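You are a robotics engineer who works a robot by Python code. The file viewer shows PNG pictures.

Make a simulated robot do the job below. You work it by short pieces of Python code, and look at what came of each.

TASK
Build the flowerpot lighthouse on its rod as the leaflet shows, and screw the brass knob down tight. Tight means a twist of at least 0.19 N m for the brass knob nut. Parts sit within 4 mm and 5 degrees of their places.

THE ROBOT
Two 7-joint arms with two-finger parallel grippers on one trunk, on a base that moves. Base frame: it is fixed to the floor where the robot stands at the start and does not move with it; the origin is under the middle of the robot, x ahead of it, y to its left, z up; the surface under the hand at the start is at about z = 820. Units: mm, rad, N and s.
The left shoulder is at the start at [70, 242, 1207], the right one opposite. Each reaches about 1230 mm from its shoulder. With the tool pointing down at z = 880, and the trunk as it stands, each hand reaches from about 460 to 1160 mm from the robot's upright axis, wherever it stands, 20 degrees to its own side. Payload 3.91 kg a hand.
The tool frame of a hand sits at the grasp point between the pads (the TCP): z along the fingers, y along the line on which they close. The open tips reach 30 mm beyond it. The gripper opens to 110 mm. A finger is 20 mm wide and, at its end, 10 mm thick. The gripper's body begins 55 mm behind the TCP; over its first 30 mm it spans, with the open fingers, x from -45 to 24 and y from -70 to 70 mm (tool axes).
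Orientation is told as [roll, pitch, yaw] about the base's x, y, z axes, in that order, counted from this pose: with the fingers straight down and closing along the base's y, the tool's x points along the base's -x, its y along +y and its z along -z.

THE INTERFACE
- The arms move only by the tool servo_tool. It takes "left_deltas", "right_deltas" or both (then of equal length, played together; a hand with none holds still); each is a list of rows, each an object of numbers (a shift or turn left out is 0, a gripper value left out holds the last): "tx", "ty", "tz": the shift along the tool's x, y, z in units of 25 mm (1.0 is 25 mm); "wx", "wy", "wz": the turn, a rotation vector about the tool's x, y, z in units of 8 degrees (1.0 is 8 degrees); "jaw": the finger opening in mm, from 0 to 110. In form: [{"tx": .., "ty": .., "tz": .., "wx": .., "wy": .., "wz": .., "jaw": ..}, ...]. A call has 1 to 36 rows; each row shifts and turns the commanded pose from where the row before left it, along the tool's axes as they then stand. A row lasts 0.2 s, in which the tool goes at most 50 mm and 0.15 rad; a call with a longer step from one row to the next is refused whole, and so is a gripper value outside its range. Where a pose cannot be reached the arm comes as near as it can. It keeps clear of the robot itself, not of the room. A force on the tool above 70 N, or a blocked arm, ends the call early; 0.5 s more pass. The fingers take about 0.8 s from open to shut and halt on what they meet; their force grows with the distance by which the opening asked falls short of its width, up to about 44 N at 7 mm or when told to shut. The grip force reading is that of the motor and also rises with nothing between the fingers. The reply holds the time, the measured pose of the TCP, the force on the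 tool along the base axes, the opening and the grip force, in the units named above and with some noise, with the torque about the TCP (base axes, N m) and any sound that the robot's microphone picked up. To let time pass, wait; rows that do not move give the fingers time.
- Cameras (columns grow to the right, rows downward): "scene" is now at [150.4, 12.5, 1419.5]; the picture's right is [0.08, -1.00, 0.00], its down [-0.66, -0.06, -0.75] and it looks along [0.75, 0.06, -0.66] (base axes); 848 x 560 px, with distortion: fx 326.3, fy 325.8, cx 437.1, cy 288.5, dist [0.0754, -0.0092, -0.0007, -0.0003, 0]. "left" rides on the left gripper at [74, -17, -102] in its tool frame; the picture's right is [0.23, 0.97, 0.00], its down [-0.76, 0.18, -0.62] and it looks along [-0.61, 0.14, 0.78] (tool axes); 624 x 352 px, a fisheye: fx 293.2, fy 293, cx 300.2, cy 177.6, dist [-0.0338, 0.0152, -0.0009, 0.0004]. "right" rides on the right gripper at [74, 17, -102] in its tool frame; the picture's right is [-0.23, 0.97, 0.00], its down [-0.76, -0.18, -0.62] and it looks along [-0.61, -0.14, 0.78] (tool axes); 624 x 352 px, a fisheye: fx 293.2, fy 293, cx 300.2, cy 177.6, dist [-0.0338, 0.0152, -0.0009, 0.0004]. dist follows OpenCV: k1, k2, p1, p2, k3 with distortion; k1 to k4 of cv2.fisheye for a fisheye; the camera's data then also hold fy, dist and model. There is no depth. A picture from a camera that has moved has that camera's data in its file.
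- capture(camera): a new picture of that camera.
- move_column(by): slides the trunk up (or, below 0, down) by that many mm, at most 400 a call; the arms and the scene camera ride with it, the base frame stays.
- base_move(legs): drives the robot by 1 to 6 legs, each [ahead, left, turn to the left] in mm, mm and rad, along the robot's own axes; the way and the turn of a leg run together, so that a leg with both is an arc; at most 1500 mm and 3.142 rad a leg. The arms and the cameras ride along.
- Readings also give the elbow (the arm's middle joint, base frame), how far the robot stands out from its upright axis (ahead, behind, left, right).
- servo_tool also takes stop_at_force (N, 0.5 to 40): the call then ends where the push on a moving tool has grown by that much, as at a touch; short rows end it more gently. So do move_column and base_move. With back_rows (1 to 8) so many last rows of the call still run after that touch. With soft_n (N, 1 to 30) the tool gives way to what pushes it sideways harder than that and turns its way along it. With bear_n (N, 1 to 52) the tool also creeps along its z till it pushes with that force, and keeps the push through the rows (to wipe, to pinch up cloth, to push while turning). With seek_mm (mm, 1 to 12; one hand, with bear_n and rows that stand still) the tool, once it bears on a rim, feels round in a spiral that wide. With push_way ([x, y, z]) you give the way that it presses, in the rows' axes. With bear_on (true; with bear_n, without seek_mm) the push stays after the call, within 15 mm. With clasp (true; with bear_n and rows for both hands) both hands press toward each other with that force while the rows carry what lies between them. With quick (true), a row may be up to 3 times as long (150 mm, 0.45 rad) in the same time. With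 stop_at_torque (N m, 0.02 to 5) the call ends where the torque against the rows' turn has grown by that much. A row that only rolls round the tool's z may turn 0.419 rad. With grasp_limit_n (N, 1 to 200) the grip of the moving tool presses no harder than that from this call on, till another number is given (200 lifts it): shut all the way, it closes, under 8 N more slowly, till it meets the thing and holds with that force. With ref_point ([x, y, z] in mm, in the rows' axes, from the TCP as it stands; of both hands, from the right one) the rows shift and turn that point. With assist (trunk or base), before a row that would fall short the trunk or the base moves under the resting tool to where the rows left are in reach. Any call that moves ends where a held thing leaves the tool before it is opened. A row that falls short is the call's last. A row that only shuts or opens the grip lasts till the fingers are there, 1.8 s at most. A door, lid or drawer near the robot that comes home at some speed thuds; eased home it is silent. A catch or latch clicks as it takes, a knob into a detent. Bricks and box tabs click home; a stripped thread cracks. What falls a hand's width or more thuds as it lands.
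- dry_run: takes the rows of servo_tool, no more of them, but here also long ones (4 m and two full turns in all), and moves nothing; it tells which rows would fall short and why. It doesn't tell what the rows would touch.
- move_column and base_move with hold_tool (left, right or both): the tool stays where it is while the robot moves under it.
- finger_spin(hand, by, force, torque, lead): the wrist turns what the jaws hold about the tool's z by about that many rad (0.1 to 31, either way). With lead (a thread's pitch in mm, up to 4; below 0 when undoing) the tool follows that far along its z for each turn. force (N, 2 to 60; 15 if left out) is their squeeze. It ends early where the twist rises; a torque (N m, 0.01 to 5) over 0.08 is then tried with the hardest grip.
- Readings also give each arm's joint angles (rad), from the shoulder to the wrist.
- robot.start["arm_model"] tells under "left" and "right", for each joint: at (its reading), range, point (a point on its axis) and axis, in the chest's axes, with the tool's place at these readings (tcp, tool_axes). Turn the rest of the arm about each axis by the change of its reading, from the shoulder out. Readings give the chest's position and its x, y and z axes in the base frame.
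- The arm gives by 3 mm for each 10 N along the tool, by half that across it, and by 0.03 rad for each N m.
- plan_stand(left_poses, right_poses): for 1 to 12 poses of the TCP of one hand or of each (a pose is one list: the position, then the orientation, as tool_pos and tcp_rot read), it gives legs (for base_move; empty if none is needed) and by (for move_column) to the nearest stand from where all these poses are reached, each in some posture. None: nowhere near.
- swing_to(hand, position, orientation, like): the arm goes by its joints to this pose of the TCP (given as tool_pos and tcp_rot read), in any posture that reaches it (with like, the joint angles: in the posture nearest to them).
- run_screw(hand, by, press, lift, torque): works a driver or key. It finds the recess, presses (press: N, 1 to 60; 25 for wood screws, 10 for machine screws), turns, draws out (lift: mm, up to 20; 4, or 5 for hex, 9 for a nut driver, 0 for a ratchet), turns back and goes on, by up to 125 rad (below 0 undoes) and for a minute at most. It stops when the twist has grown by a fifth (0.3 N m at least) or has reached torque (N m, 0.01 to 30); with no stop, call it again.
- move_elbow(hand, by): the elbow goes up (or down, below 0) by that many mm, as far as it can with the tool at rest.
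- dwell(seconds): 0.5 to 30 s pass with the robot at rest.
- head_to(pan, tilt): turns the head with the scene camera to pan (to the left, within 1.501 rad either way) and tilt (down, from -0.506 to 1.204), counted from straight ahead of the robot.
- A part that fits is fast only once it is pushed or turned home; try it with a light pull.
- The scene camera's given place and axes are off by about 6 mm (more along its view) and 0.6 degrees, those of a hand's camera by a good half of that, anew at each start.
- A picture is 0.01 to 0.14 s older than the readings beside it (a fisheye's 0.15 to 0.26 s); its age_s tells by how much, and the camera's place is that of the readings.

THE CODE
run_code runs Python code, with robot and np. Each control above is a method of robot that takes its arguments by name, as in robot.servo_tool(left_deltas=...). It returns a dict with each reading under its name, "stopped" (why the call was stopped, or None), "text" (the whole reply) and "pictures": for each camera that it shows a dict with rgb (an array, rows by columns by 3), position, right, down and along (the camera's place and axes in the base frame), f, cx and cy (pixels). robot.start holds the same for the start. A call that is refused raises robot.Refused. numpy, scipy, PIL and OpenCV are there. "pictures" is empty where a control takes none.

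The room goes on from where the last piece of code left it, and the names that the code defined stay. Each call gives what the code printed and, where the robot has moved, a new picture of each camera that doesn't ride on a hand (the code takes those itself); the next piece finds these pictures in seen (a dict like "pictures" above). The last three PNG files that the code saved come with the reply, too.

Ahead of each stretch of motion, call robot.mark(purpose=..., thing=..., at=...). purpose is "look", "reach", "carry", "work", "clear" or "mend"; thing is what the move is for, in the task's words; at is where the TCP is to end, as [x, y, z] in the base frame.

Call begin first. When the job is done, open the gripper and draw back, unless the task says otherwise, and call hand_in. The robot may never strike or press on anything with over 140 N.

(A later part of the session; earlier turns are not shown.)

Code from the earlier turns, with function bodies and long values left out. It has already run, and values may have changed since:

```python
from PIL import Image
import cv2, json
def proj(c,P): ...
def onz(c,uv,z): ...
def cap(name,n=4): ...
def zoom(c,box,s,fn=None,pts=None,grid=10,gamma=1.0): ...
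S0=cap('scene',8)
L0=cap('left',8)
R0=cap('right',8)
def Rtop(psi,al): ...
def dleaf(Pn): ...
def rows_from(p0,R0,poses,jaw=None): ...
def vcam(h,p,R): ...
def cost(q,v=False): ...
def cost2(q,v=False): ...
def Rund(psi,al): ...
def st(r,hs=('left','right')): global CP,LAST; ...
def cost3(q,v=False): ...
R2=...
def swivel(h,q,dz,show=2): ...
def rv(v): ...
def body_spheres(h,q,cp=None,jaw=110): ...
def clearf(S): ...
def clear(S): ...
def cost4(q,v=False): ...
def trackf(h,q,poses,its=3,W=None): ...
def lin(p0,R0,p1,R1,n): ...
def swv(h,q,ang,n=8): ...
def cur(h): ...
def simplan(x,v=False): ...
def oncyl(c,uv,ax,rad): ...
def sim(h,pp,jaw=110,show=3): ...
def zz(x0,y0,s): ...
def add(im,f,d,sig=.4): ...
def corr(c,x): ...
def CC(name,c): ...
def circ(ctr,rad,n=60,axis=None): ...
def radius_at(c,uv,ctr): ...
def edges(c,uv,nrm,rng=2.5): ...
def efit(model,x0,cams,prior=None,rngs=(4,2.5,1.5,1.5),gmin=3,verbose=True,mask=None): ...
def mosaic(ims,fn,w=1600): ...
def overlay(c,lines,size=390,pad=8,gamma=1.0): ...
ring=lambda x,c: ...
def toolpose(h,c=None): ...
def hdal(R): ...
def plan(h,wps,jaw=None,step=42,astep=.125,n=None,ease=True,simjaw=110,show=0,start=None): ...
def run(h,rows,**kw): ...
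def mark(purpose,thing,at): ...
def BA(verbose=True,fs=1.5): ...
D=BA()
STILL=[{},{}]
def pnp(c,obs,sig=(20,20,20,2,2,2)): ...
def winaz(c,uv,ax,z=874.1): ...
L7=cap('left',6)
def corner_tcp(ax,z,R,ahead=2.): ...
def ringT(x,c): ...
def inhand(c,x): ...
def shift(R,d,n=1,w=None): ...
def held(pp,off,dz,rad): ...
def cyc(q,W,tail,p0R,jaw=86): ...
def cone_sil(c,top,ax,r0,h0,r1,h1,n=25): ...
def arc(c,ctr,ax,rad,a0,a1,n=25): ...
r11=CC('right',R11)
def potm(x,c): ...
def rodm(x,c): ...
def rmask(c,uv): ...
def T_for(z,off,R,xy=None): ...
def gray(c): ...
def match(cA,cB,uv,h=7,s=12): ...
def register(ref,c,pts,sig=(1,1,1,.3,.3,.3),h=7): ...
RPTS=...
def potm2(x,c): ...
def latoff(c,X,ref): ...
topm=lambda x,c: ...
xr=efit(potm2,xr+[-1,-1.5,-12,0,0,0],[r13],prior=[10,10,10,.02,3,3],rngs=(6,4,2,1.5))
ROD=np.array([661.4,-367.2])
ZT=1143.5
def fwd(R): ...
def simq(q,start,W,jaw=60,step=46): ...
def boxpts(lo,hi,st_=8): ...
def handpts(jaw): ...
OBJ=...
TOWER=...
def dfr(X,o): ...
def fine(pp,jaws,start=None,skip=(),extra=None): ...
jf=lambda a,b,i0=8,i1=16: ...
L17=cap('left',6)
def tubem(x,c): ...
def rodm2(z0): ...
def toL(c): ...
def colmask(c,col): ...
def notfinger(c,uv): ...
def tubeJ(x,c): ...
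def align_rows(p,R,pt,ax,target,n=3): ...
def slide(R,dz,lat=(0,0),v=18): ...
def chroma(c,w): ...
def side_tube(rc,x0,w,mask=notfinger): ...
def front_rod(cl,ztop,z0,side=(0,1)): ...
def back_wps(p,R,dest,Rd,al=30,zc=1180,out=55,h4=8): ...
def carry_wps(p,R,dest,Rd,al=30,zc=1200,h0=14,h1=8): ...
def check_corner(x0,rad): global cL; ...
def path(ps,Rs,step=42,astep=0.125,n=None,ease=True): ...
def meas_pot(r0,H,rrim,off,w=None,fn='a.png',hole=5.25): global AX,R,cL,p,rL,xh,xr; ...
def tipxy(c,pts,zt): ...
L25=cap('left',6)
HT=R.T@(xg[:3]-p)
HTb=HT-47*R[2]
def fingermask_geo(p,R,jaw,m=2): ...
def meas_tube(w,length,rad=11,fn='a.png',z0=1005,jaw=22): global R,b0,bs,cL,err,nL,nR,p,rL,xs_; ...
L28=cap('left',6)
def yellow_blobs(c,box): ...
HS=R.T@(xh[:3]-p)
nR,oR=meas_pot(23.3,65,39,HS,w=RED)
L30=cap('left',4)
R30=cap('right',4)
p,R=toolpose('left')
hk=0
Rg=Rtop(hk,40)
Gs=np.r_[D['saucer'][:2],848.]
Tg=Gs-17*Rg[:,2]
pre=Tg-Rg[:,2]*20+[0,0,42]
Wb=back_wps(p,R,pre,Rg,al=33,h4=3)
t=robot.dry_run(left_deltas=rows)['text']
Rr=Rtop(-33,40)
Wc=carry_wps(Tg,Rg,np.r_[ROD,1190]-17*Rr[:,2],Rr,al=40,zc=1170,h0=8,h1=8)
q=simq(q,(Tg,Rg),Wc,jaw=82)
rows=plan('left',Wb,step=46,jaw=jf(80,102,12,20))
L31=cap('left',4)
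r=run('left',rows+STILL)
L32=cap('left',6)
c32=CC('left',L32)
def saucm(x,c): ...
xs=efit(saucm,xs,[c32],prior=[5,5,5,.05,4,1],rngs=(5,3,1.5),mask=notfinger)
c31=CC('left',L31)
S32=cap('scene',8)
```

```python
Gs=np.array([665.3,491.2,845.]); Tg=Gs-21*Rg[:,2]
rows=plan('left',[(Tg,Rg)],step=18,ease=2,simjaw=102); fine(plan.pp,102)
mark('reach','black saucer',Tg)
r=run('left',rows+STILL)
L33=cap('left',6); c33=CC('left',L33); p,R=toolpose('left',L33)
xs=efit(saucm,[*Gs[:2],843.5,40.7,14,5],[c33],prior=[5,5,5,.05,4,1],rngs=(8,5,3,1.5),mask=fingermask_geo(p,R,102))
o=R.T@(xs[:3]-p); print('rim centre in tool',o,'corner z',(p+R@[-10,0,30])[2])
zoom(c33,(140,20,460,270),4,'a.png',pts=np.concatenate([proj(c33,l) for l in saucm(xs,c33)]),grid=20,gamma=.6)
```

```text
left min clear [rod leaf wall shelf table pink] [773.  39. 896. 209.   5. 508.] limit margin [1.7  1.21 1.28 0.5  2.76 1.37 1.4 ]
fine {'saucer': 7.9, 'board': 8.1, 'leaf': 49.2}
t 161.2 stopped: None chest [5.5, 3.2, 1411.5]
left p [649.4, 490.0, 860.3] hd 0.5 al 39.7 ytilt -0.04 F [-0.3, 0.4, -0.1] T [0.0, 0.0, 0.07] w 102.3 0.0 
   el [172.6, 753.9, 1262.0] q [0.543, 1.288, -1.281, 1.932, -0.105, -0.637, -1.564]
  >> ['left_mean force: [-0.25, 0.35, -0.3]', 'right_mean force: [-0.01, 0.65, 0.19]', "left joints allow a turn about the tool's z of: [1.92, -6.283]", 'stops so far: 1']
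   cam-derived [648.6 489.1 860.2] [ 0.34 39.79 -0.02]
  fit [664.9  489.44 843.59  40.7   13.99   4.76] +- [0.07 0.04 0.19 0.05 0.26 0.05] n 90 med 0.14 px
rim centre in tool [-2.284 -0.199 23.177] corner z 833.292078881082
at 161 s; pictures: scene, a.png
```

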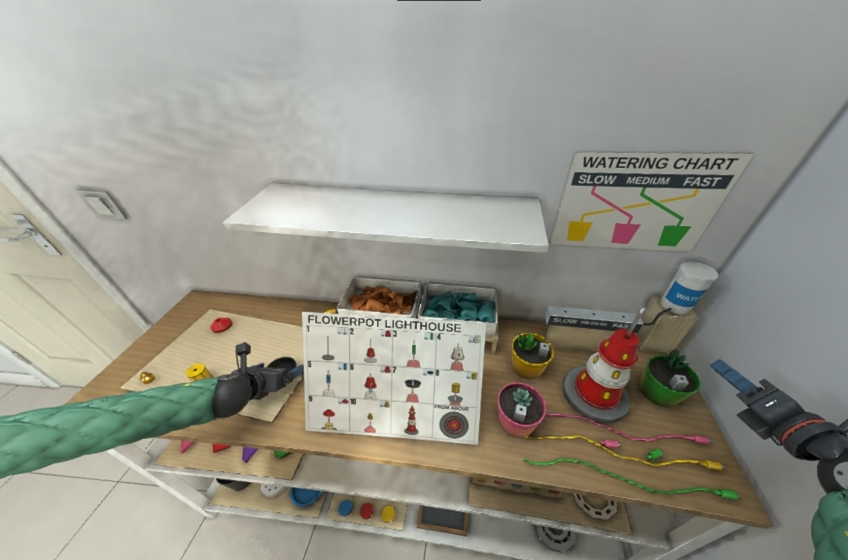

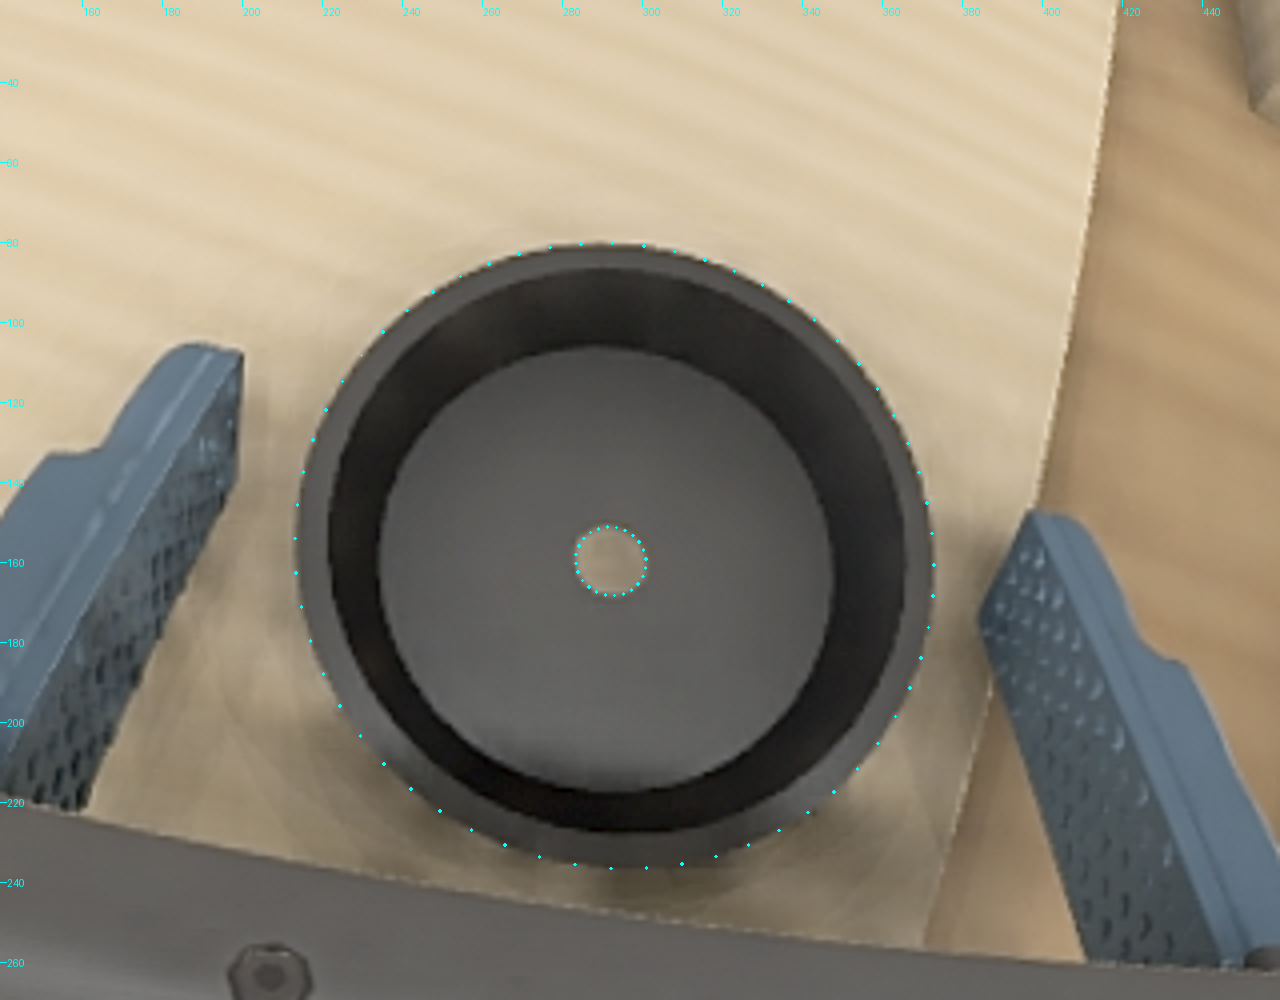

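```python
r=run('left',[{'jaw':0.}],grasp_limit_n=35)
assert 76<r['left_gripper_width']<85
L34=cap('left',6); c34=CC('left',L34); p,R=toolpose('left',L34)
def saucT(x,c):
    Rt=rv(np.radians([x[3],x[4],0])); return [circ(x[:3],x[5],60,Rt),circ(x[:3]-x[6]*Rt[:,2],x[7],60,Rt)]
xs2=efit(saucT,[*xs[:3],0,0,37.3,14,32.5],[c34],prior=[3,3,.5,.01,.01,2,2,2],rngs=(5,3,1.5),mask=fingermask_geo(p,R,81))
SAU=xs2[5:].copy(); HC=R.T@(xs2[:3]-p); print('rim centre in tool',HC)
zoom(c34,(140,20,460,270),3,'a.png',pts=np.concatenate([proj(c34,l) for l in saucT(xs2,c34)]),grid=20,gamma=.6)
Rr=Rtop(-33,40); dest=T_for(ZT+20+22,HC,Rr); OBJ['saucer']=None
W=carry_wps(p,R,dest,Rr,al=40,zc=1170,h0=8,h1=8); W[1]=((632,520,1060),W[1][1]); W[2]=((635,425,1168),W[2][1])
rows=plan('left',W,step=47,astep=.135,ease=(4,5),simjaw=82); print(len(rows))
ex=np.concatenate([circ([0,0,-h],rr_,24)@R+HC for h,rr_ in ((0,41),(20,35),(20,8))])
fine(plan.pp,82,start=(p,R),extra=ex); t=robot.dry_run(left_deltas=rows[:36])['text']; print(t,plan.Q[:,1].max())
```

```text
t 162.4 stopped: None chest [5.6, 3.3, 1411.5]
left p [649.9, 489.5, 860.8] hd 0.3 al 39.9 ytilt 0.15 F [0.1, -0.5, -0.4] T [0.05, 0.03, -0.04] w 79.6 32.1 
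   el [171.8, 753.7, 1260.8] q [0.543, 1.292, -1.283, 1.934, -0.098, -0.635, -1.566]
  >> ['left_mean force: [-0.18, 0.05, -0.09]', 'right_mean force: [0.13, -0.37, 0.1]', "left joints allow a turn about the tool's z of: [1.92, -6.283]", 'stops so far: 1']
   cam-derived [647.6 489.2 859.5] [ 0.36 40.    0.19]
  fit [666.39 488.14 843.63  -0.     0.    38.52  20.46  32.26] +- [0.17 0.08 0.5  0.01 0.01 0.15 0.24 0.13] n 122 med 0.22 px
rim centre in tool [-0.105  1.111 24.604]
left min clear [rod leaf wall shelf table pink] [ 35.  39. 257.  57.  15. 244.] limit margin [1.7  0.4  1.21 0.1  2.26 0.49 0.76]
29
fine {'rod': 22.3, 'board': 3.2, 'leaf': 45.8, 'shelf': 53.9}
every row is in reach 1.5409954276857614
at 162 s; pictures: scene, a.png
```

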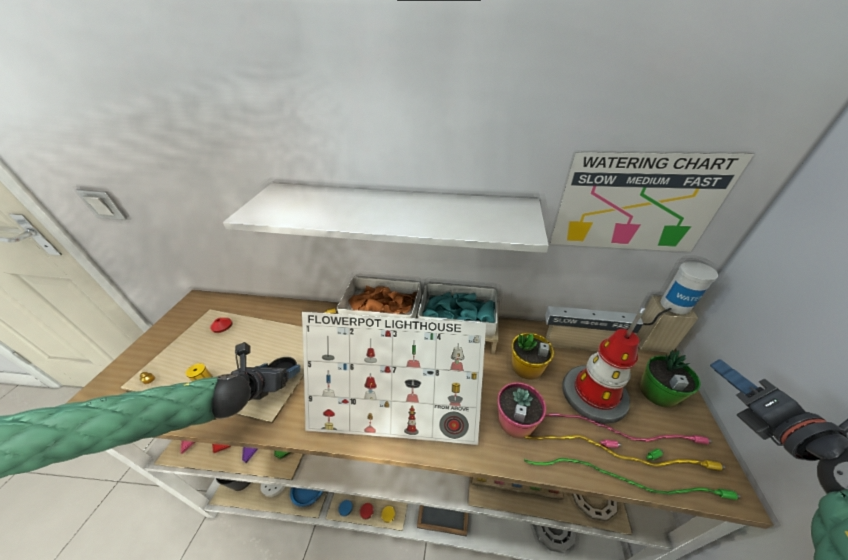

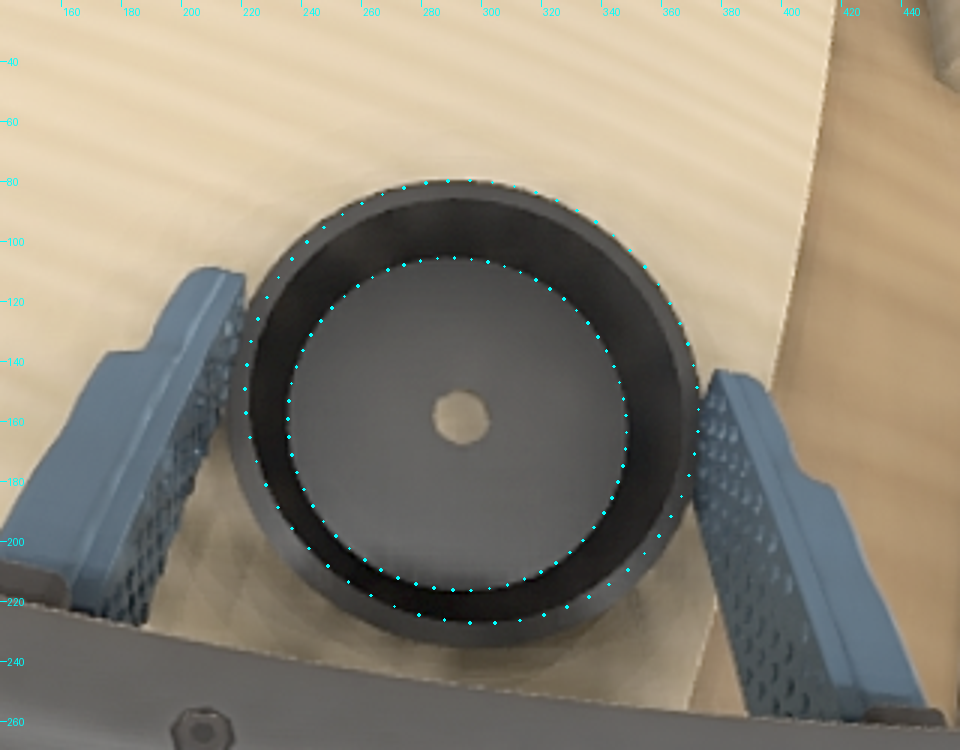

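```python
xs=efit(saucm,[*xs[:3],40.7,14,4.8],[c34],prior=[2,2,.7,.05,1,1],rngs=(2.5,1.5),mask=fingermask_geo(p,R,81)); HC=R.T@(xs[:3]-p); HCh=R.T@(xs[:3]-[0,0,15.5]-p); print(HC)
dest=T_for(ZT+20+20,HC,Rr); W[-1]=(dest,Rr)
rows=plan('left',W,step=47,astep=.135,ease=(4,5),simjaw=82)
mark('carry','black saucer',T_for(1072,HC,Rr))
r=run('left',rows+STILL); print('commanded',dest)
def meas_saucer():
    global cL,rL,p,R,xs,xr,nR,oR
    Lc=cap('left',8); cL=CC('left',Lc); rL=toL(register(r11,CC('right',cap('right',10)),RPTS)); p,R=toolpose('left',Lc)
    xs=efit(saucm,[*(p+R@HC),40.7,14,4.8],[cL],prior=[2,2,.7,.05,1,1],rngs=(2.5,1.5),mask=fingermask_geo(p,R,81)); print('in tool',R.T@(xs[:3]-p))
    def sm(x,c):
        top=x[:3]; Rt=rv(np.radians([x[6],x[7],0])); a=Rt[:,2]; up=c['position'][2]>top[2]-x[4]
        return cone_sil(c,top,a,x[3]-1.2,5,x[5],x[4]-1,12)+[arc(c,top-x[4]*a,a,x[5],*((-80,80) if up else (100,260))),arc(c,top,a,x[3],*((100,260) if c['position'][2]>top[2] else (-80,80)))]
    xr=efit(sm,[*xs[:3],40.7,20,35,0,0],[rL],prior=[2,2,4,.7,2,3,2,2],rngs=(5,3,1.5),mask=fingermask_geo(p,R,81))
    nR,oR,_=latoff(rL,xr,ROD); print('by pose: centre-rod',xs[:2]-ROD,'side',latoff(rL,xs,ROD)[1],'seen side %.2f'%oR,'underside above tip: pose %.1f seen %.1f'%(xs[2]-20-ZT,xr[2]-xr[4]-ZT))
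    u=proj(cL,xs[:3]-[0,0,14]).astype(int)
    mosaic([zoom(cL,(u[0]-18,u[1]-17,u[0]+18,u[1]+19),18,gamma=.6,grid=5,pts=np.r_[proj(cL,circ(xs[:3]-[0,0,14],5.25,30)),proj(cL,circ([*ROD,ZT],3.4,16))]),overlay(rL,sm(xr,rL)+[np.array([[*ROD,ZT],[*ROD,ZT-20]])],800,gamma=.7)],'a.png')
if not r['stopped']: meas_saucer()
```

```text
fit [664.4  488.89 843.02  40.69  14.05   4.78] +- [0.07 0.04 0.19 0.05 0.23 0.05] n 79 med 0.10 px
[-1.839  0.347 23.476]
left min clear [rod leaf wall shelf table pink] [ 34.  39. 255.  57.  15. 244.] limit margin [1.7  0.39 1.21 0.1  2.26 0.49 0.76]
t 169.3 stopped: None chest [8.7, -4.5, 1407.5]
left p [644.4, -358.5, 1198.1] hd -32.7 al 40.3 ytilt -0.48 F [0.0, 0.3, -0.1] T [-0.01, 0.04, 0.0] w 79.6 32.1 
   el [567.0, 206.6, 1195.7] q [1.155, 0.0, -1.375, 1.845, 0.414, -1.471, -2.049]
  >> ['left_mean force: [-0.03, 0.07, -0.69]', 'right_mean force: [-0.16, 0.12, 0.04]', "left joints allow a turn about the tool's z of: [2.094, -1.745]", 'stops so far: 1']
   cam-derived [ 643.4 -359.7 1195. ] [-33.02  40.31  -0.39]
commanded [ 647.497 -357.758 1199.999]
reg n 9 pnp [-0.99 -0.2  -0.75  0.07 -0.07  0.01] rms 0.07
  fit [ 657.48 -368.96 1178.33   40.7    13.77    4.88] +- [0.05 0.06 0.19 0.05 0.28 0.06] n 79 med 0.15 px
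in tool [-1.816  0.213 23.607]
  fit [ 659.42 -369.27 1180.53   39.69   18.85   32.92    3.11   -2.18] +- [1.67 1.8  0.32 0.38 0.37 0.32 0.33 0.34] n 69 med 0.09 px
by pose: centre-rod [-3.923 -1.757] side 1.6833880244128048 seen side 0.04 underside above tip: pose 14.8 seen 18.2
at 169 s; pictures: scene, a.png
```

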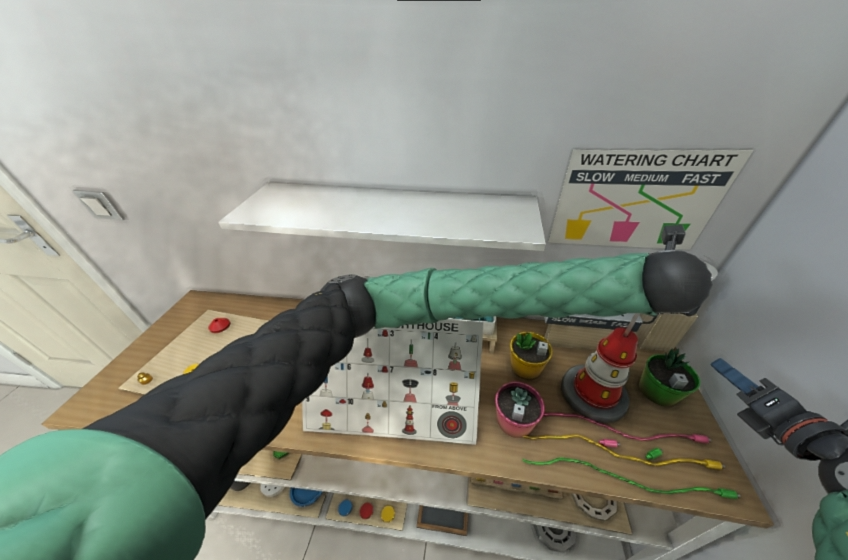

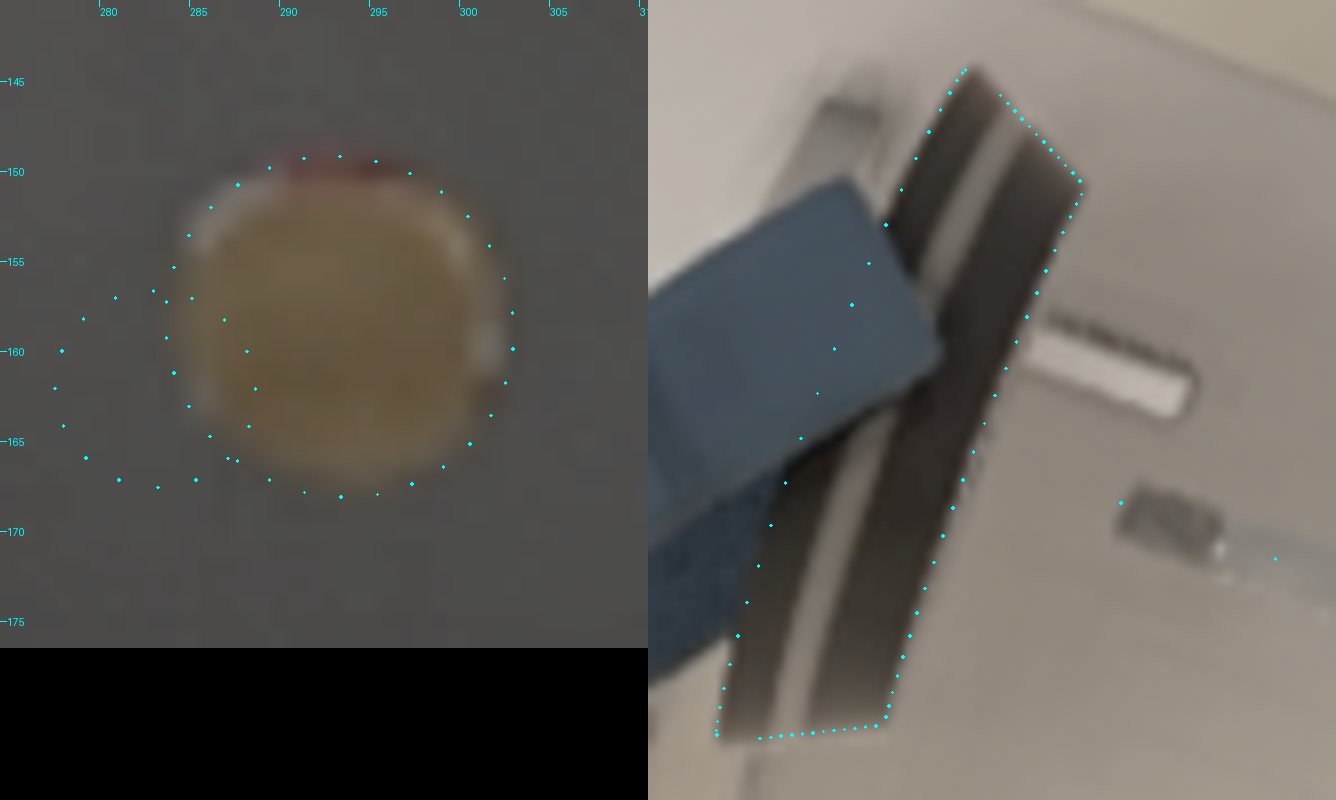

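```python
e=np.linalg.solve(np.array([nR,[.545,.839]]),[.4,-4.2]); print(e)
r=run('left',shift(R,[-e[0],-e[1],-13.5],w=[3,3,2,1])+STILL,stop_at_force=2.5)
meas_saucer()
```

```text
[-3.236 -2.904]
t 170.9 stopped: None chest [8.7, -4.3, 1407.5]
left p [649.3, -354.3, 1183.4] hd -32.7 al 40.3 ytilt -0.48 F [-0.3, 0.2, -1.4] T [0.01, -0.01, -0.03] w 79.6 32.0 
   el [566.8, 212.8, 1192.2] q [1.145, 0.01, -1.388, 1.84, 0.401, -1.452, -2.047]
  >> ['left_mean force: [0.21, 0.1, -0.51]', 'right_mean force: [0.07, -0.04, 0.11]', "left joints allow a turn about the tool's z of: [2.094, -1.745]", 'stops so far: 1']
   cam-derived [ 646.7 -356.5 1182. ] [-33.06  40.48  -0.44]
reg n 9 pnp [-0.94 -0.23 -0.73  0.06 -0.07  0.01] rms 0.07
  fit [ 660.66 -365.76 1165.18   40.7    12.7     4.69] +- [0.05 0.06 0.19 0.05 0.31 0.07] n 77 med 0.20 px
in tool [-1.889  0.228 23.667]
  fit [ 661.78 -365.61 1165.7    39.28   17.81   32.89    1.33   -0.69] +- [1.47 1.6  0.19 0.34 0.17 0.29 0.27 0.25] n 71 med 0.09 px
by pose: centre-rod [-0.736  1.441] side 1.5191133626117022 seen side 0.80 underside above tip: pose 1.7 seen 4.4
at 171 s; pictures: scene, a.png
```

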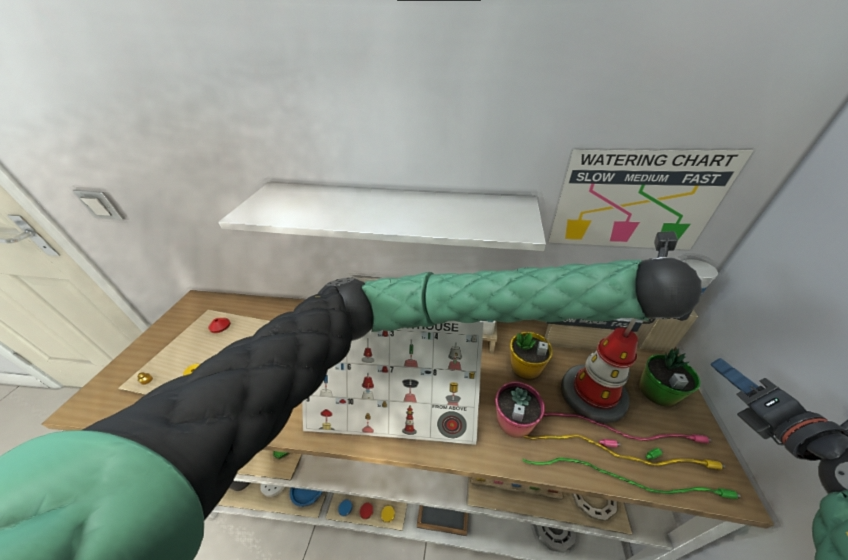

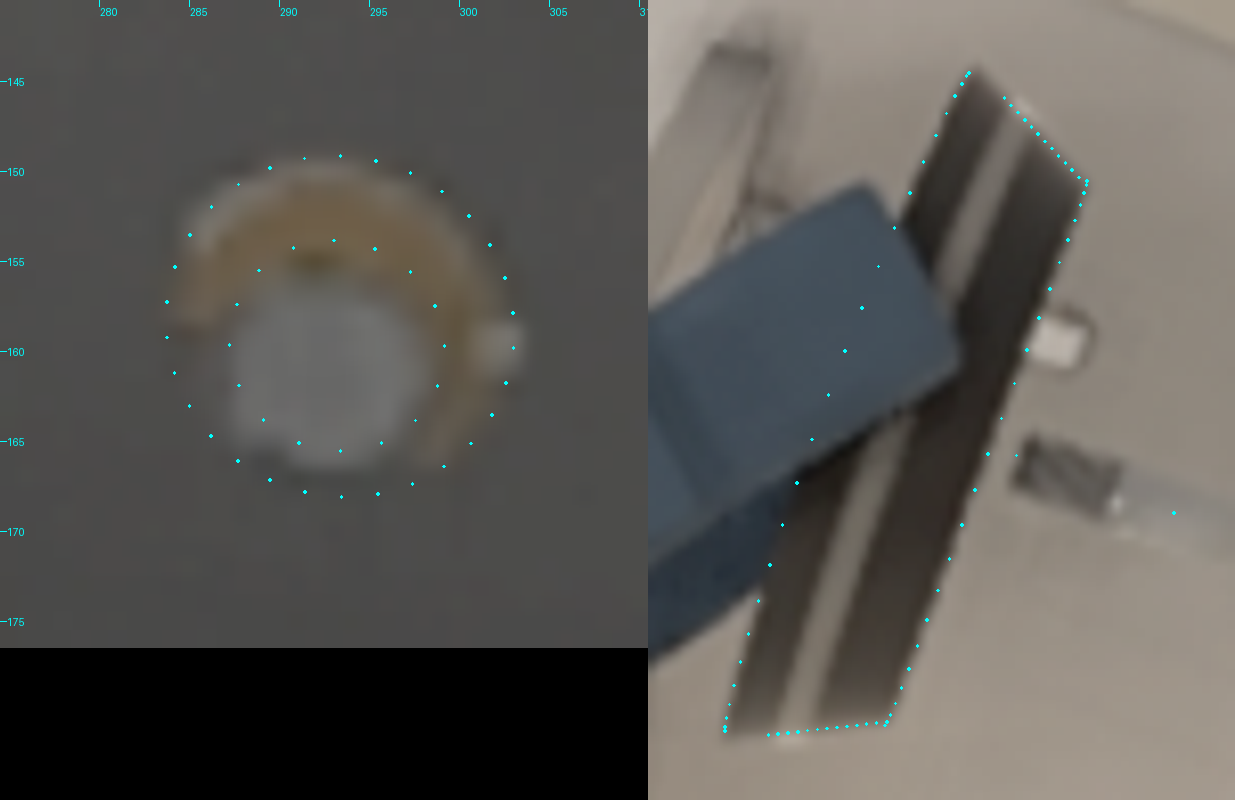

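```python
zh=xs[2]-13.5; hc=onz(cL,(293.3,158.6),zh); tp=onz(cL,(292.5,161.8),zh-9); e=(hc-tp)[:2]; print('hole-tip',e,'side',e@nR)
e=e+nR*(oR-e@nR)*.4; assert np.linalg.norm(e)<2.5
r=run('left',shift(R,[-e[0],-e[1],-2],1)+shift(R,[0,0,-6],3)+shift(R,[0,0,-10],3),stop_at_force=3)
if not r['stopped']:
    p,R=toolpose('left'); top=p+R@HC; print(top)
    r=run('left',slide(R,top[2]-18.5-1060,(0,0),v=22))
    if not r['stopped']: r=run('left',shift(R,[0,0,-18],9),stop_at_force=2.5)
p,R=toolpose('left'); print('rim',p+R@HC)
L35=cap('left',4); R35=cap('right',4); mosaic([zoom(L35,(160,0,460,260),2.5,gamma=.7),zoom(R35,(160,80,420,240),3.2,gamma=.7)],'a.png')
```

```text
hole-tip [0.013 0.935] side 0.6255726367358686
t 172.7 stopped: None chest [8.5, -4.5, 1407.5]
left p [649.4, -355.4, 1165.1] hd -32.8 al 40.3 ytilt -0.33 F [-0.7, -1.5, 1.4] T [-0.05, -0.01, -0.04] w 79.6 32.7 
   el [559.5, 211.5, 1179.9] q [1.129, 0.016, -1.407, 1.833, 0.382, -1.429, -2.04]
  >> ["left joints allow a turn about the tool's z of: [2.094, -1.745]", 'stops so far: 1']
   cam-derived [ 648.2 -356.3 1164.2] [-33.2   40.29  -0.37]
[ 662.09  -365.678 1147.616]
t 174.1 stopped: None chest [8.9, -5.2, 1409.3]
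left p [649.7, -355.8, 1096.7] hd -33.0 al 40.3 ytilt -0.26 F [-0.1, -4.4, -0.1] T [-0.12, 0.03, -0.09] w 79.6 32.2 
   el [545.3, 222.5, 1150.4] q [1.059, 0.031, -1.464, 1.791, 0.302, -1.351, -2.021]
  >> ["left joints allow a turn about the tool's z of: [2.094, -1.745]", 'stops so far: 1']
   cam-derived [ 647.6 -356.  1094. ] [-33.24  40.4   -0.33]
t 175.8 stopped: stopped in row 6 (left hand): the force on the tool changed by as much as was asked; the commanded pose now lies on the row's line, as far along as the tool got chest [8.2, -5.3, 1409.4]
left p [649.7, -356.3, 1087.7] hd -33.0 al 40.2 ytilt -0.22 F [-0.5, -0.9, -0.2] T [-0.07, 0.04, -0.03] w 79.6 32.5 
   el [542.6, 223.7, 1146.9] q [1.054, 0.031, -1.471, 1.785, 0.295, -1.34, -2.018]
  >> ["left joints allow a turn about the tool's z of: [2.269, -1.745]", 'stops so far: 1']
   cam-derived [ 648.3 -356.  1086.2] [-33.33  40.3   -0.21]
rim [ 662.068 -365.466 1069.657]
at 176 s; pictures: scene, a.png
```

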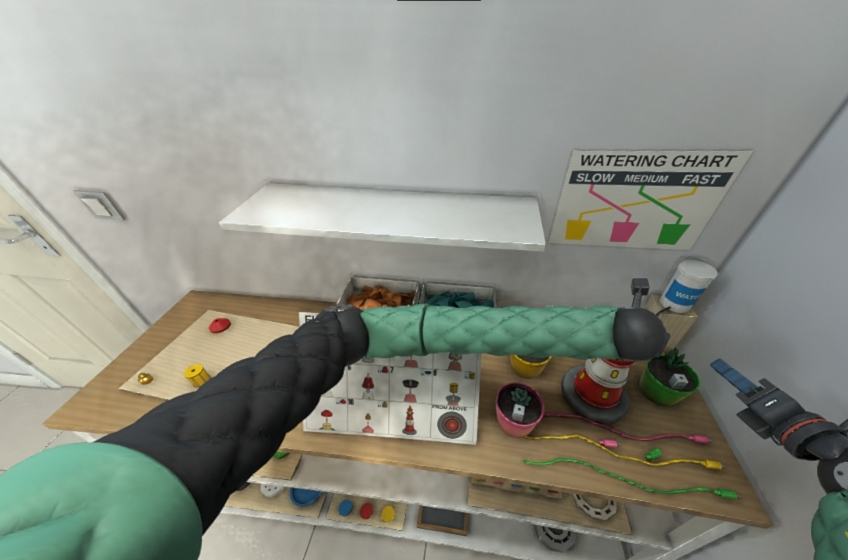

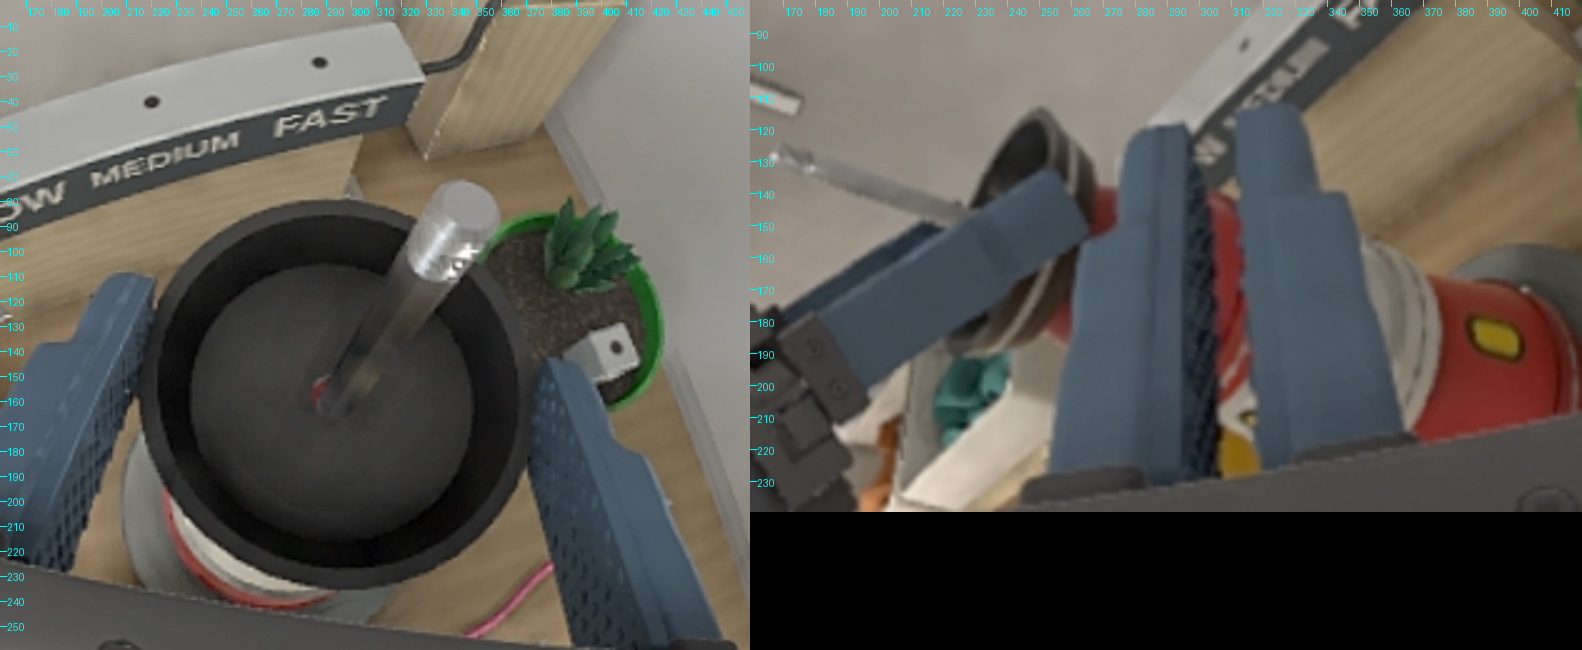

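```python
def rectify(c,u0,u1,v0,v1,s=4):
    # leaflet plane: u along the sheet from its left edge, v down from its top (mm)
    TLp=np.array([659.8,362.5,1080.8]);TRp=np.array([655.1,-57.7,1080.8]);BLp=np.array([506,361.4,826.8])
    eu=(TRp-TLp)/np.linalg.norm(TRp-TLp);ev=(BLp-TLp)/np.linalg.norm(BLp-TLp)
    U,V=np.meshgrid(np.arange(u0,u1,1/s),np.arange(v0,v1,1/s)); X=TLp+U[...,None]*eu+V[...,None]*ev
    uv=proj(c,X.reshape(-1,3)).reshape(*U.shape,2).astype(np.float32)
    return Image.fromarray(cv2.remap(c['rgb'],uv[...,0],uv[...,1],cv2.INTER_CUBIC))
mosaic([rectify(CC('scene',S0),0,420,30,297,3.8)],'a.png')
mosaic([rectify(CC('right',R0),210,420,30,210,3.7),rectify(CC('right',R2),210,420,30,297,3.7)],'b.png')
mosaic([zoom(L17,(120,50,200,145),7),zoom(L25,(205,0,245,40),12),zoom(L17,(40,55,80,100),12),zoom(L25,(375,22,435,76),10),zoom(L28,(45,62,105,122),9),zoom(L7,(0,245,50,292),9)],'c.png')
```

```text
at 176 s; pictures: a.png, b.png, c.png
```

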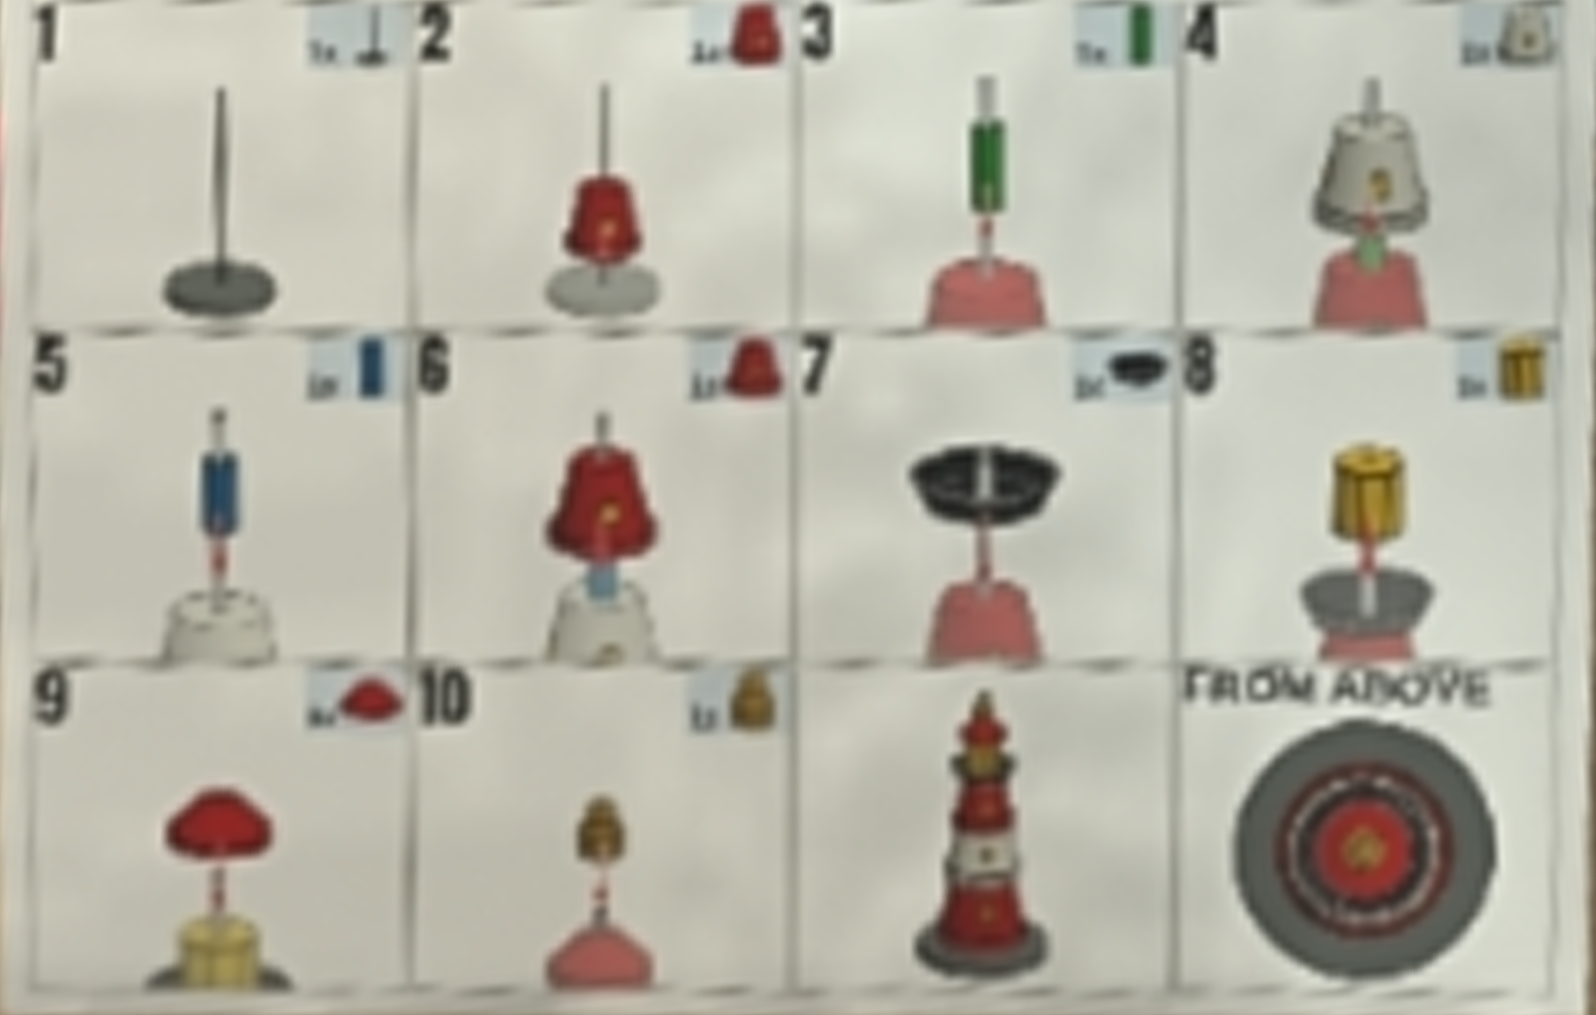

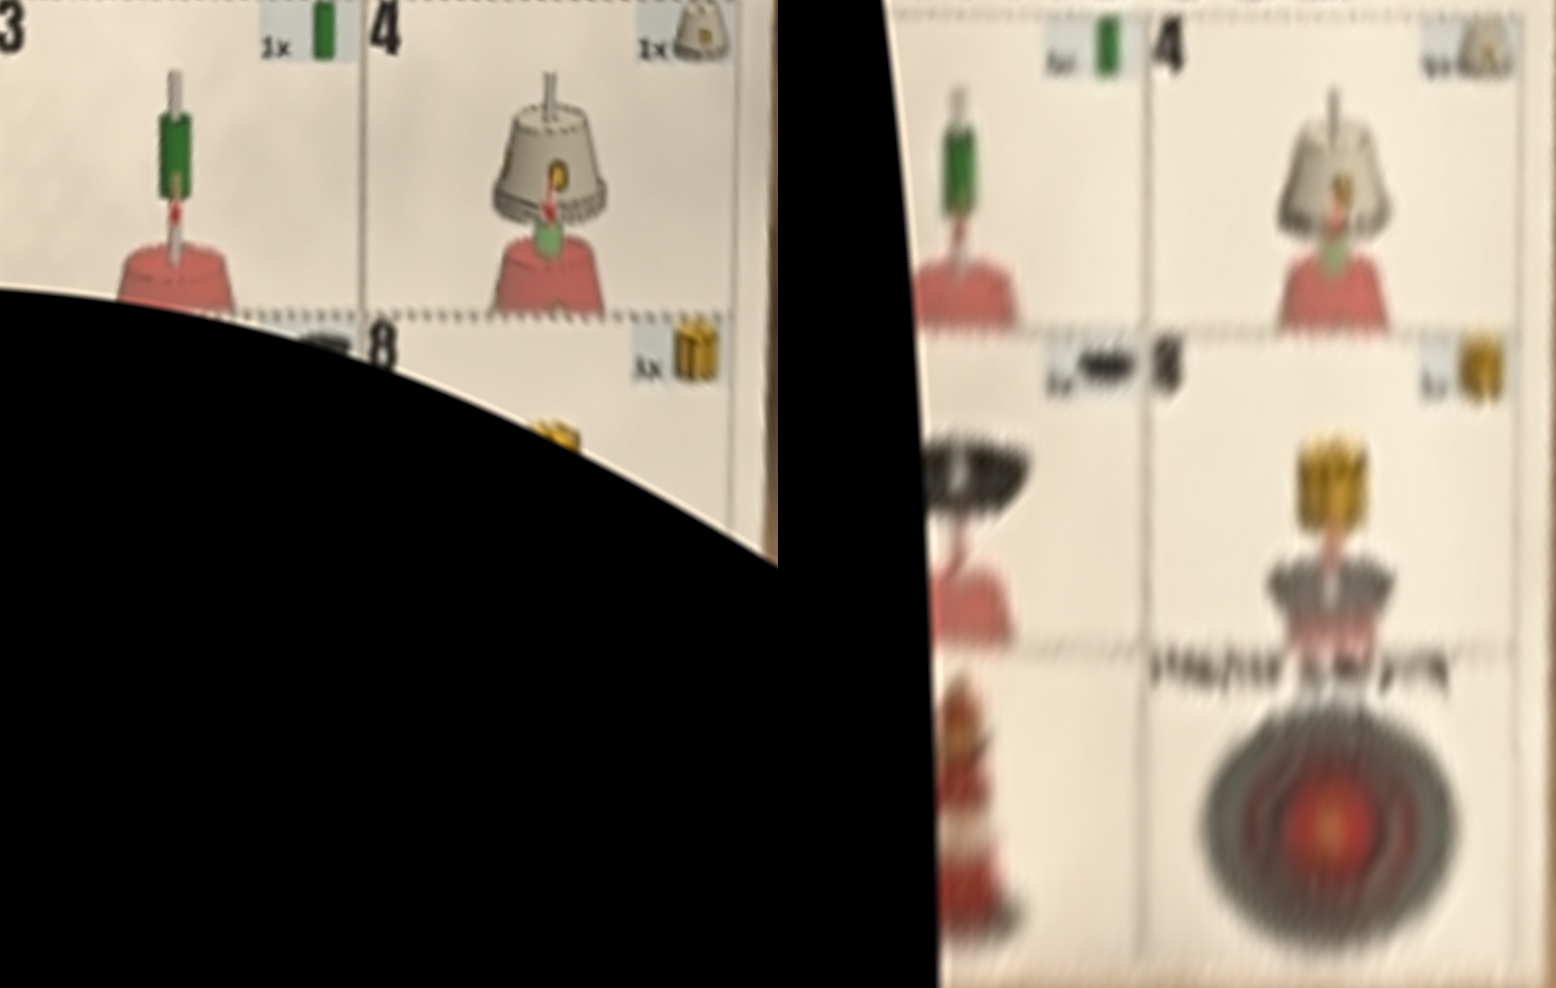

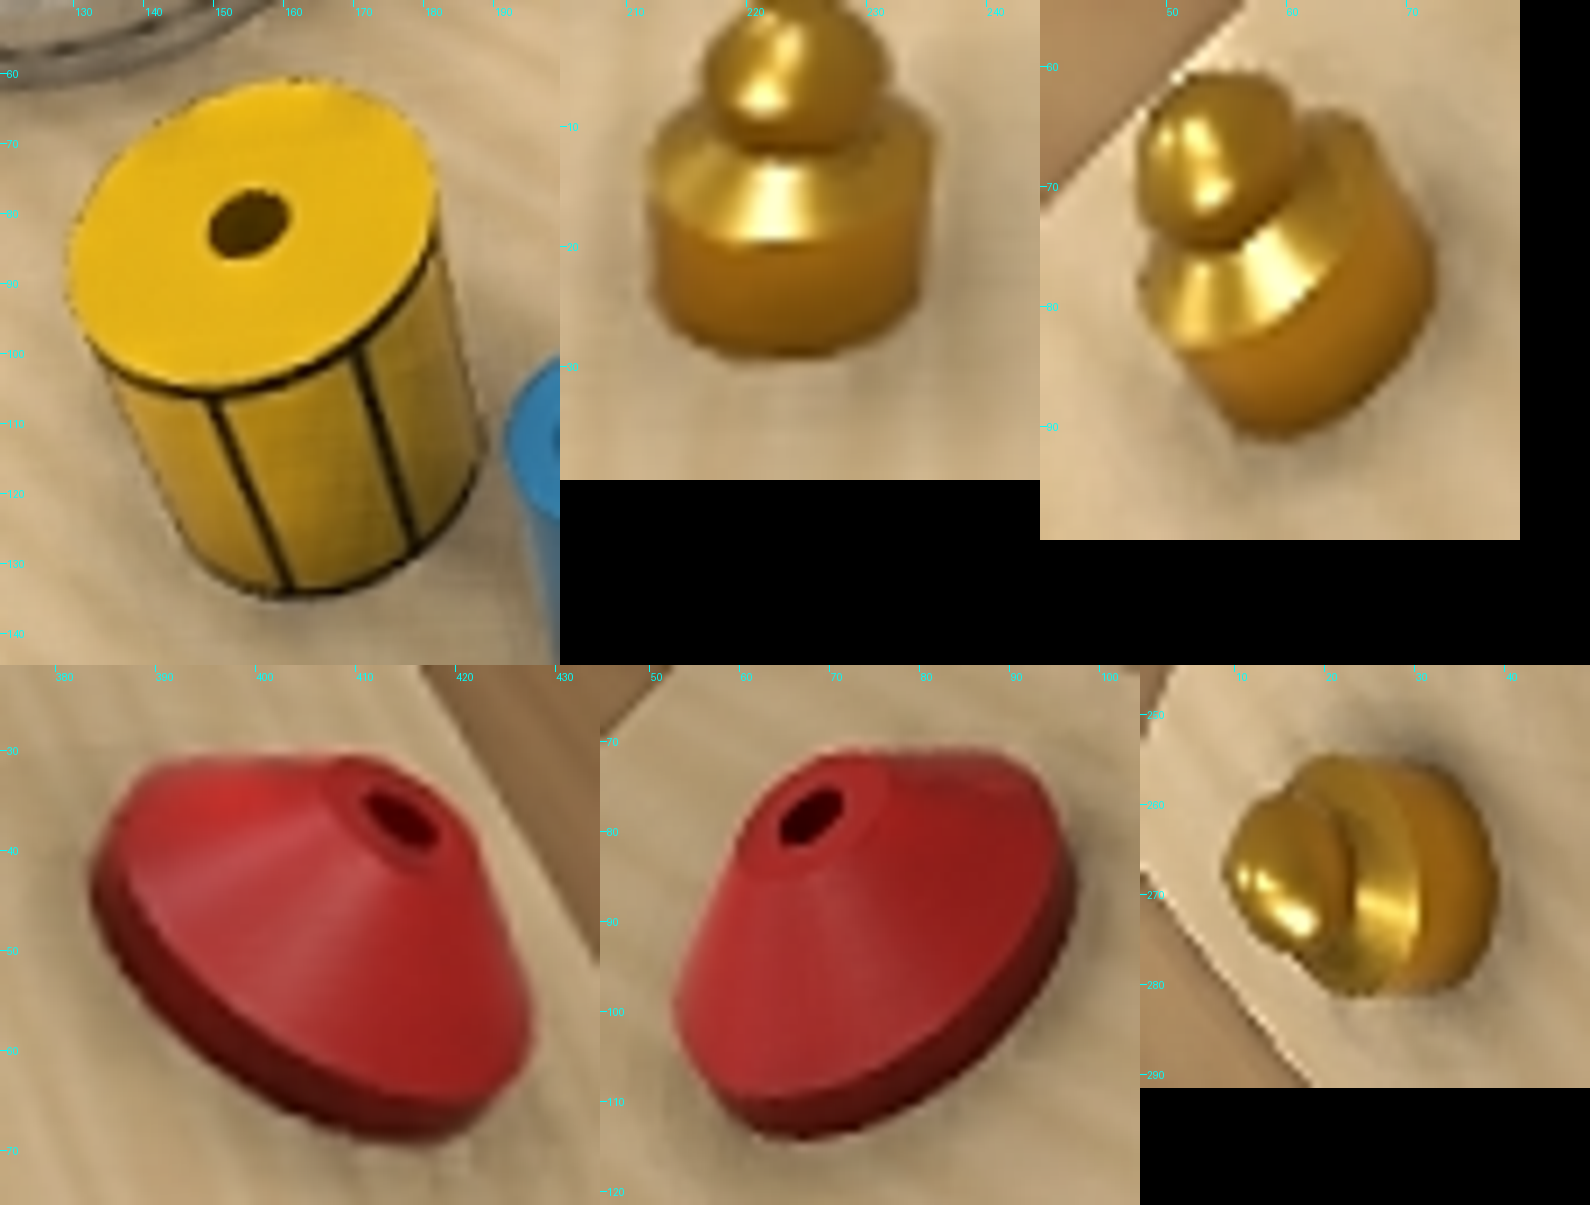

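```python
import inspect
print(OBJ); print(TOWER); print(D); print(HT,HTb)
print(LAST['text'])
Lc=cap('left',4); Sc=cap('scene',4); Rc=cap('right',4)
Image.fromarray(Sc['rgb']).resize((1696,1120),Image.BICUBIC).save('s.png')
mosaic([Image.fromarray(Lc['rgb']).resize((1248,704),Image.BICUBIC),Image.fromarray(Rc['rgb']).resize((1248,704),Image.BICUBIC)],'h.png',w=1300)
```

```text
{'big': None, 'white': None, 'small': None, 'green': None, 'blue': None, 'lantern': (np.float64(630.2887375887207), np.float64(692.3031947026478), 823, 21.5, 872, 21.5), 'saucer': None, 'roof': (824.2, 756.2, 823, 30, 852, 12), 'knob': (624.6, 832.9, 823, 14, 856, 14)}
{'rod': (np.float64(661.4), np.float64(-367.2), 838, 4, 1143.5, 4), 't_big': (np.float64(661.4), np.float64(-367.2), 838, 55, 934, 36), 'pinkpot': (570, -158, 820, 58, 925, 58), 'yellowpot': (738, -198, 820, 58, 935, 58), 'greenpot': (680, -530, 820, 58, 960, 58), 't_white': (np.float64(661.4), np.float64(-367.2), 920, 47, 999, 30), 't_small': (np.float64(661.4), np.float64(-367.2), 987, 40, 1053, 24)}
{'big': array([779.473, 630.31 , 919.543]), 'bigA': array([741.655, 606.289, 874.094]), 'blue': array([621.641, 642.229, 871.639]), 'cBL': array([894.659, 838.128, 823.285]), 'cBR': array([818.438, 404.685, 823.38 ]), 'cFL': array([599.918, 889.535, 823.199]), 'cFR': array([522.433, 455.769, 823.456]), 'foot': array([ 662.093, -366.235,  842.542]), 'gc': array([ 657.26 , -531.561,  924.539]), 'green': array([610.208, 578.084, 885.766]), 'lTR': array([ 655.078,  -57.691, 1080.842]), 'lantern': array([630.289, 692.303, 871.683]), 'm1': array([ 830.178, -296.35 ,  957.904]), 'm2': array([ 825.22 , -370.952,  958.941]), 'm3': array([ 820.318, -445.446,  959.206]), 'noz': array([889.924, 459.929, 847.433]), 'pc': array([ 543.252, -147.016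,  920.855]), 'roof': array([824.072, 755.862, 851.728]), 'saucer': array([663.426, 493.394, 829.382]), 'small': array([779.797, 500.426, 889.034]), 'smallA': array([753.246, 485.649, 858.912]), 'smallB': array([764.782, 526.937, 858.491]), 'tip': array([ 661.746, -365.773, 1142.173]), 'white': array([712.112, 788.812, 902.122]), 'whiteA': array([676.593, 778.714, 865.955]), 'whiteB': array([721.316, 753.408, 865.134]), 'yc': array([ 729.895, -229.778,  924.098]), 'knob': array([624.569, 832.899, 849.323])}
[13.364  0.598 11.237] [-27.235   0.751  34.917]
clock: 175.8
left_tool_pos: [649.7, -356.3, 1087.7]
left_tcp_rot: [-0.006, 0.87, 2.557]
left_force: [-0.5, -0.9, -0.2]
left_ft_torque: [-0.07, 0.04, -0.03]
left_gripper_width: 79.6
left_finger_force: 32.5
left_joint angles: [1.054, 0.031, -1.471, 1.785, 0.295, -1.34, -2.018]
left_elbow: [542.6, 223.7, 1146.9]
right_tool_pos: [550.5, -493.1, 1088.7]
right_tcp_rot: [-1.287, 0.79, 1.963]
right_force: [-0.6, 0.4, -0.3]
right_ft_torque: [-0.01, 0.03, 0.0]
right_gripper_width: 6.1
right_finger_force: 0.1
right_joint angles: [-0.272, 0.161, 0.607, 2.306, -2.091, 0.934, 0.161]
right_elbow: [-42.9, -347.9, 892.7]
left joints allow a turn about the tool's z of: [2.269, -1.745]
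trunk travel left (down, up): [-856.0, 84.0]
robot x, y, heading: [0.4, 1.2, -0.002]
stands out: [701.0, 270.0, 313.0, 600.0]
chest position: [8.2, -5.3, 1409.4]
chest axes: [[1.0, 0.0002, -0.006], [-0.0001, 1.0, 0.0033], [0.006, -0.0033, 1.0]]
head pan, tilt: [0.084, 0.716]
stops so far: 1
stopped in row 6 (left hand): the force on the tool changed by as much as was asked; the commanded pose now lies on the row's line, as far along as the tool got
at 176 s; pictures: s.png, h.png
```

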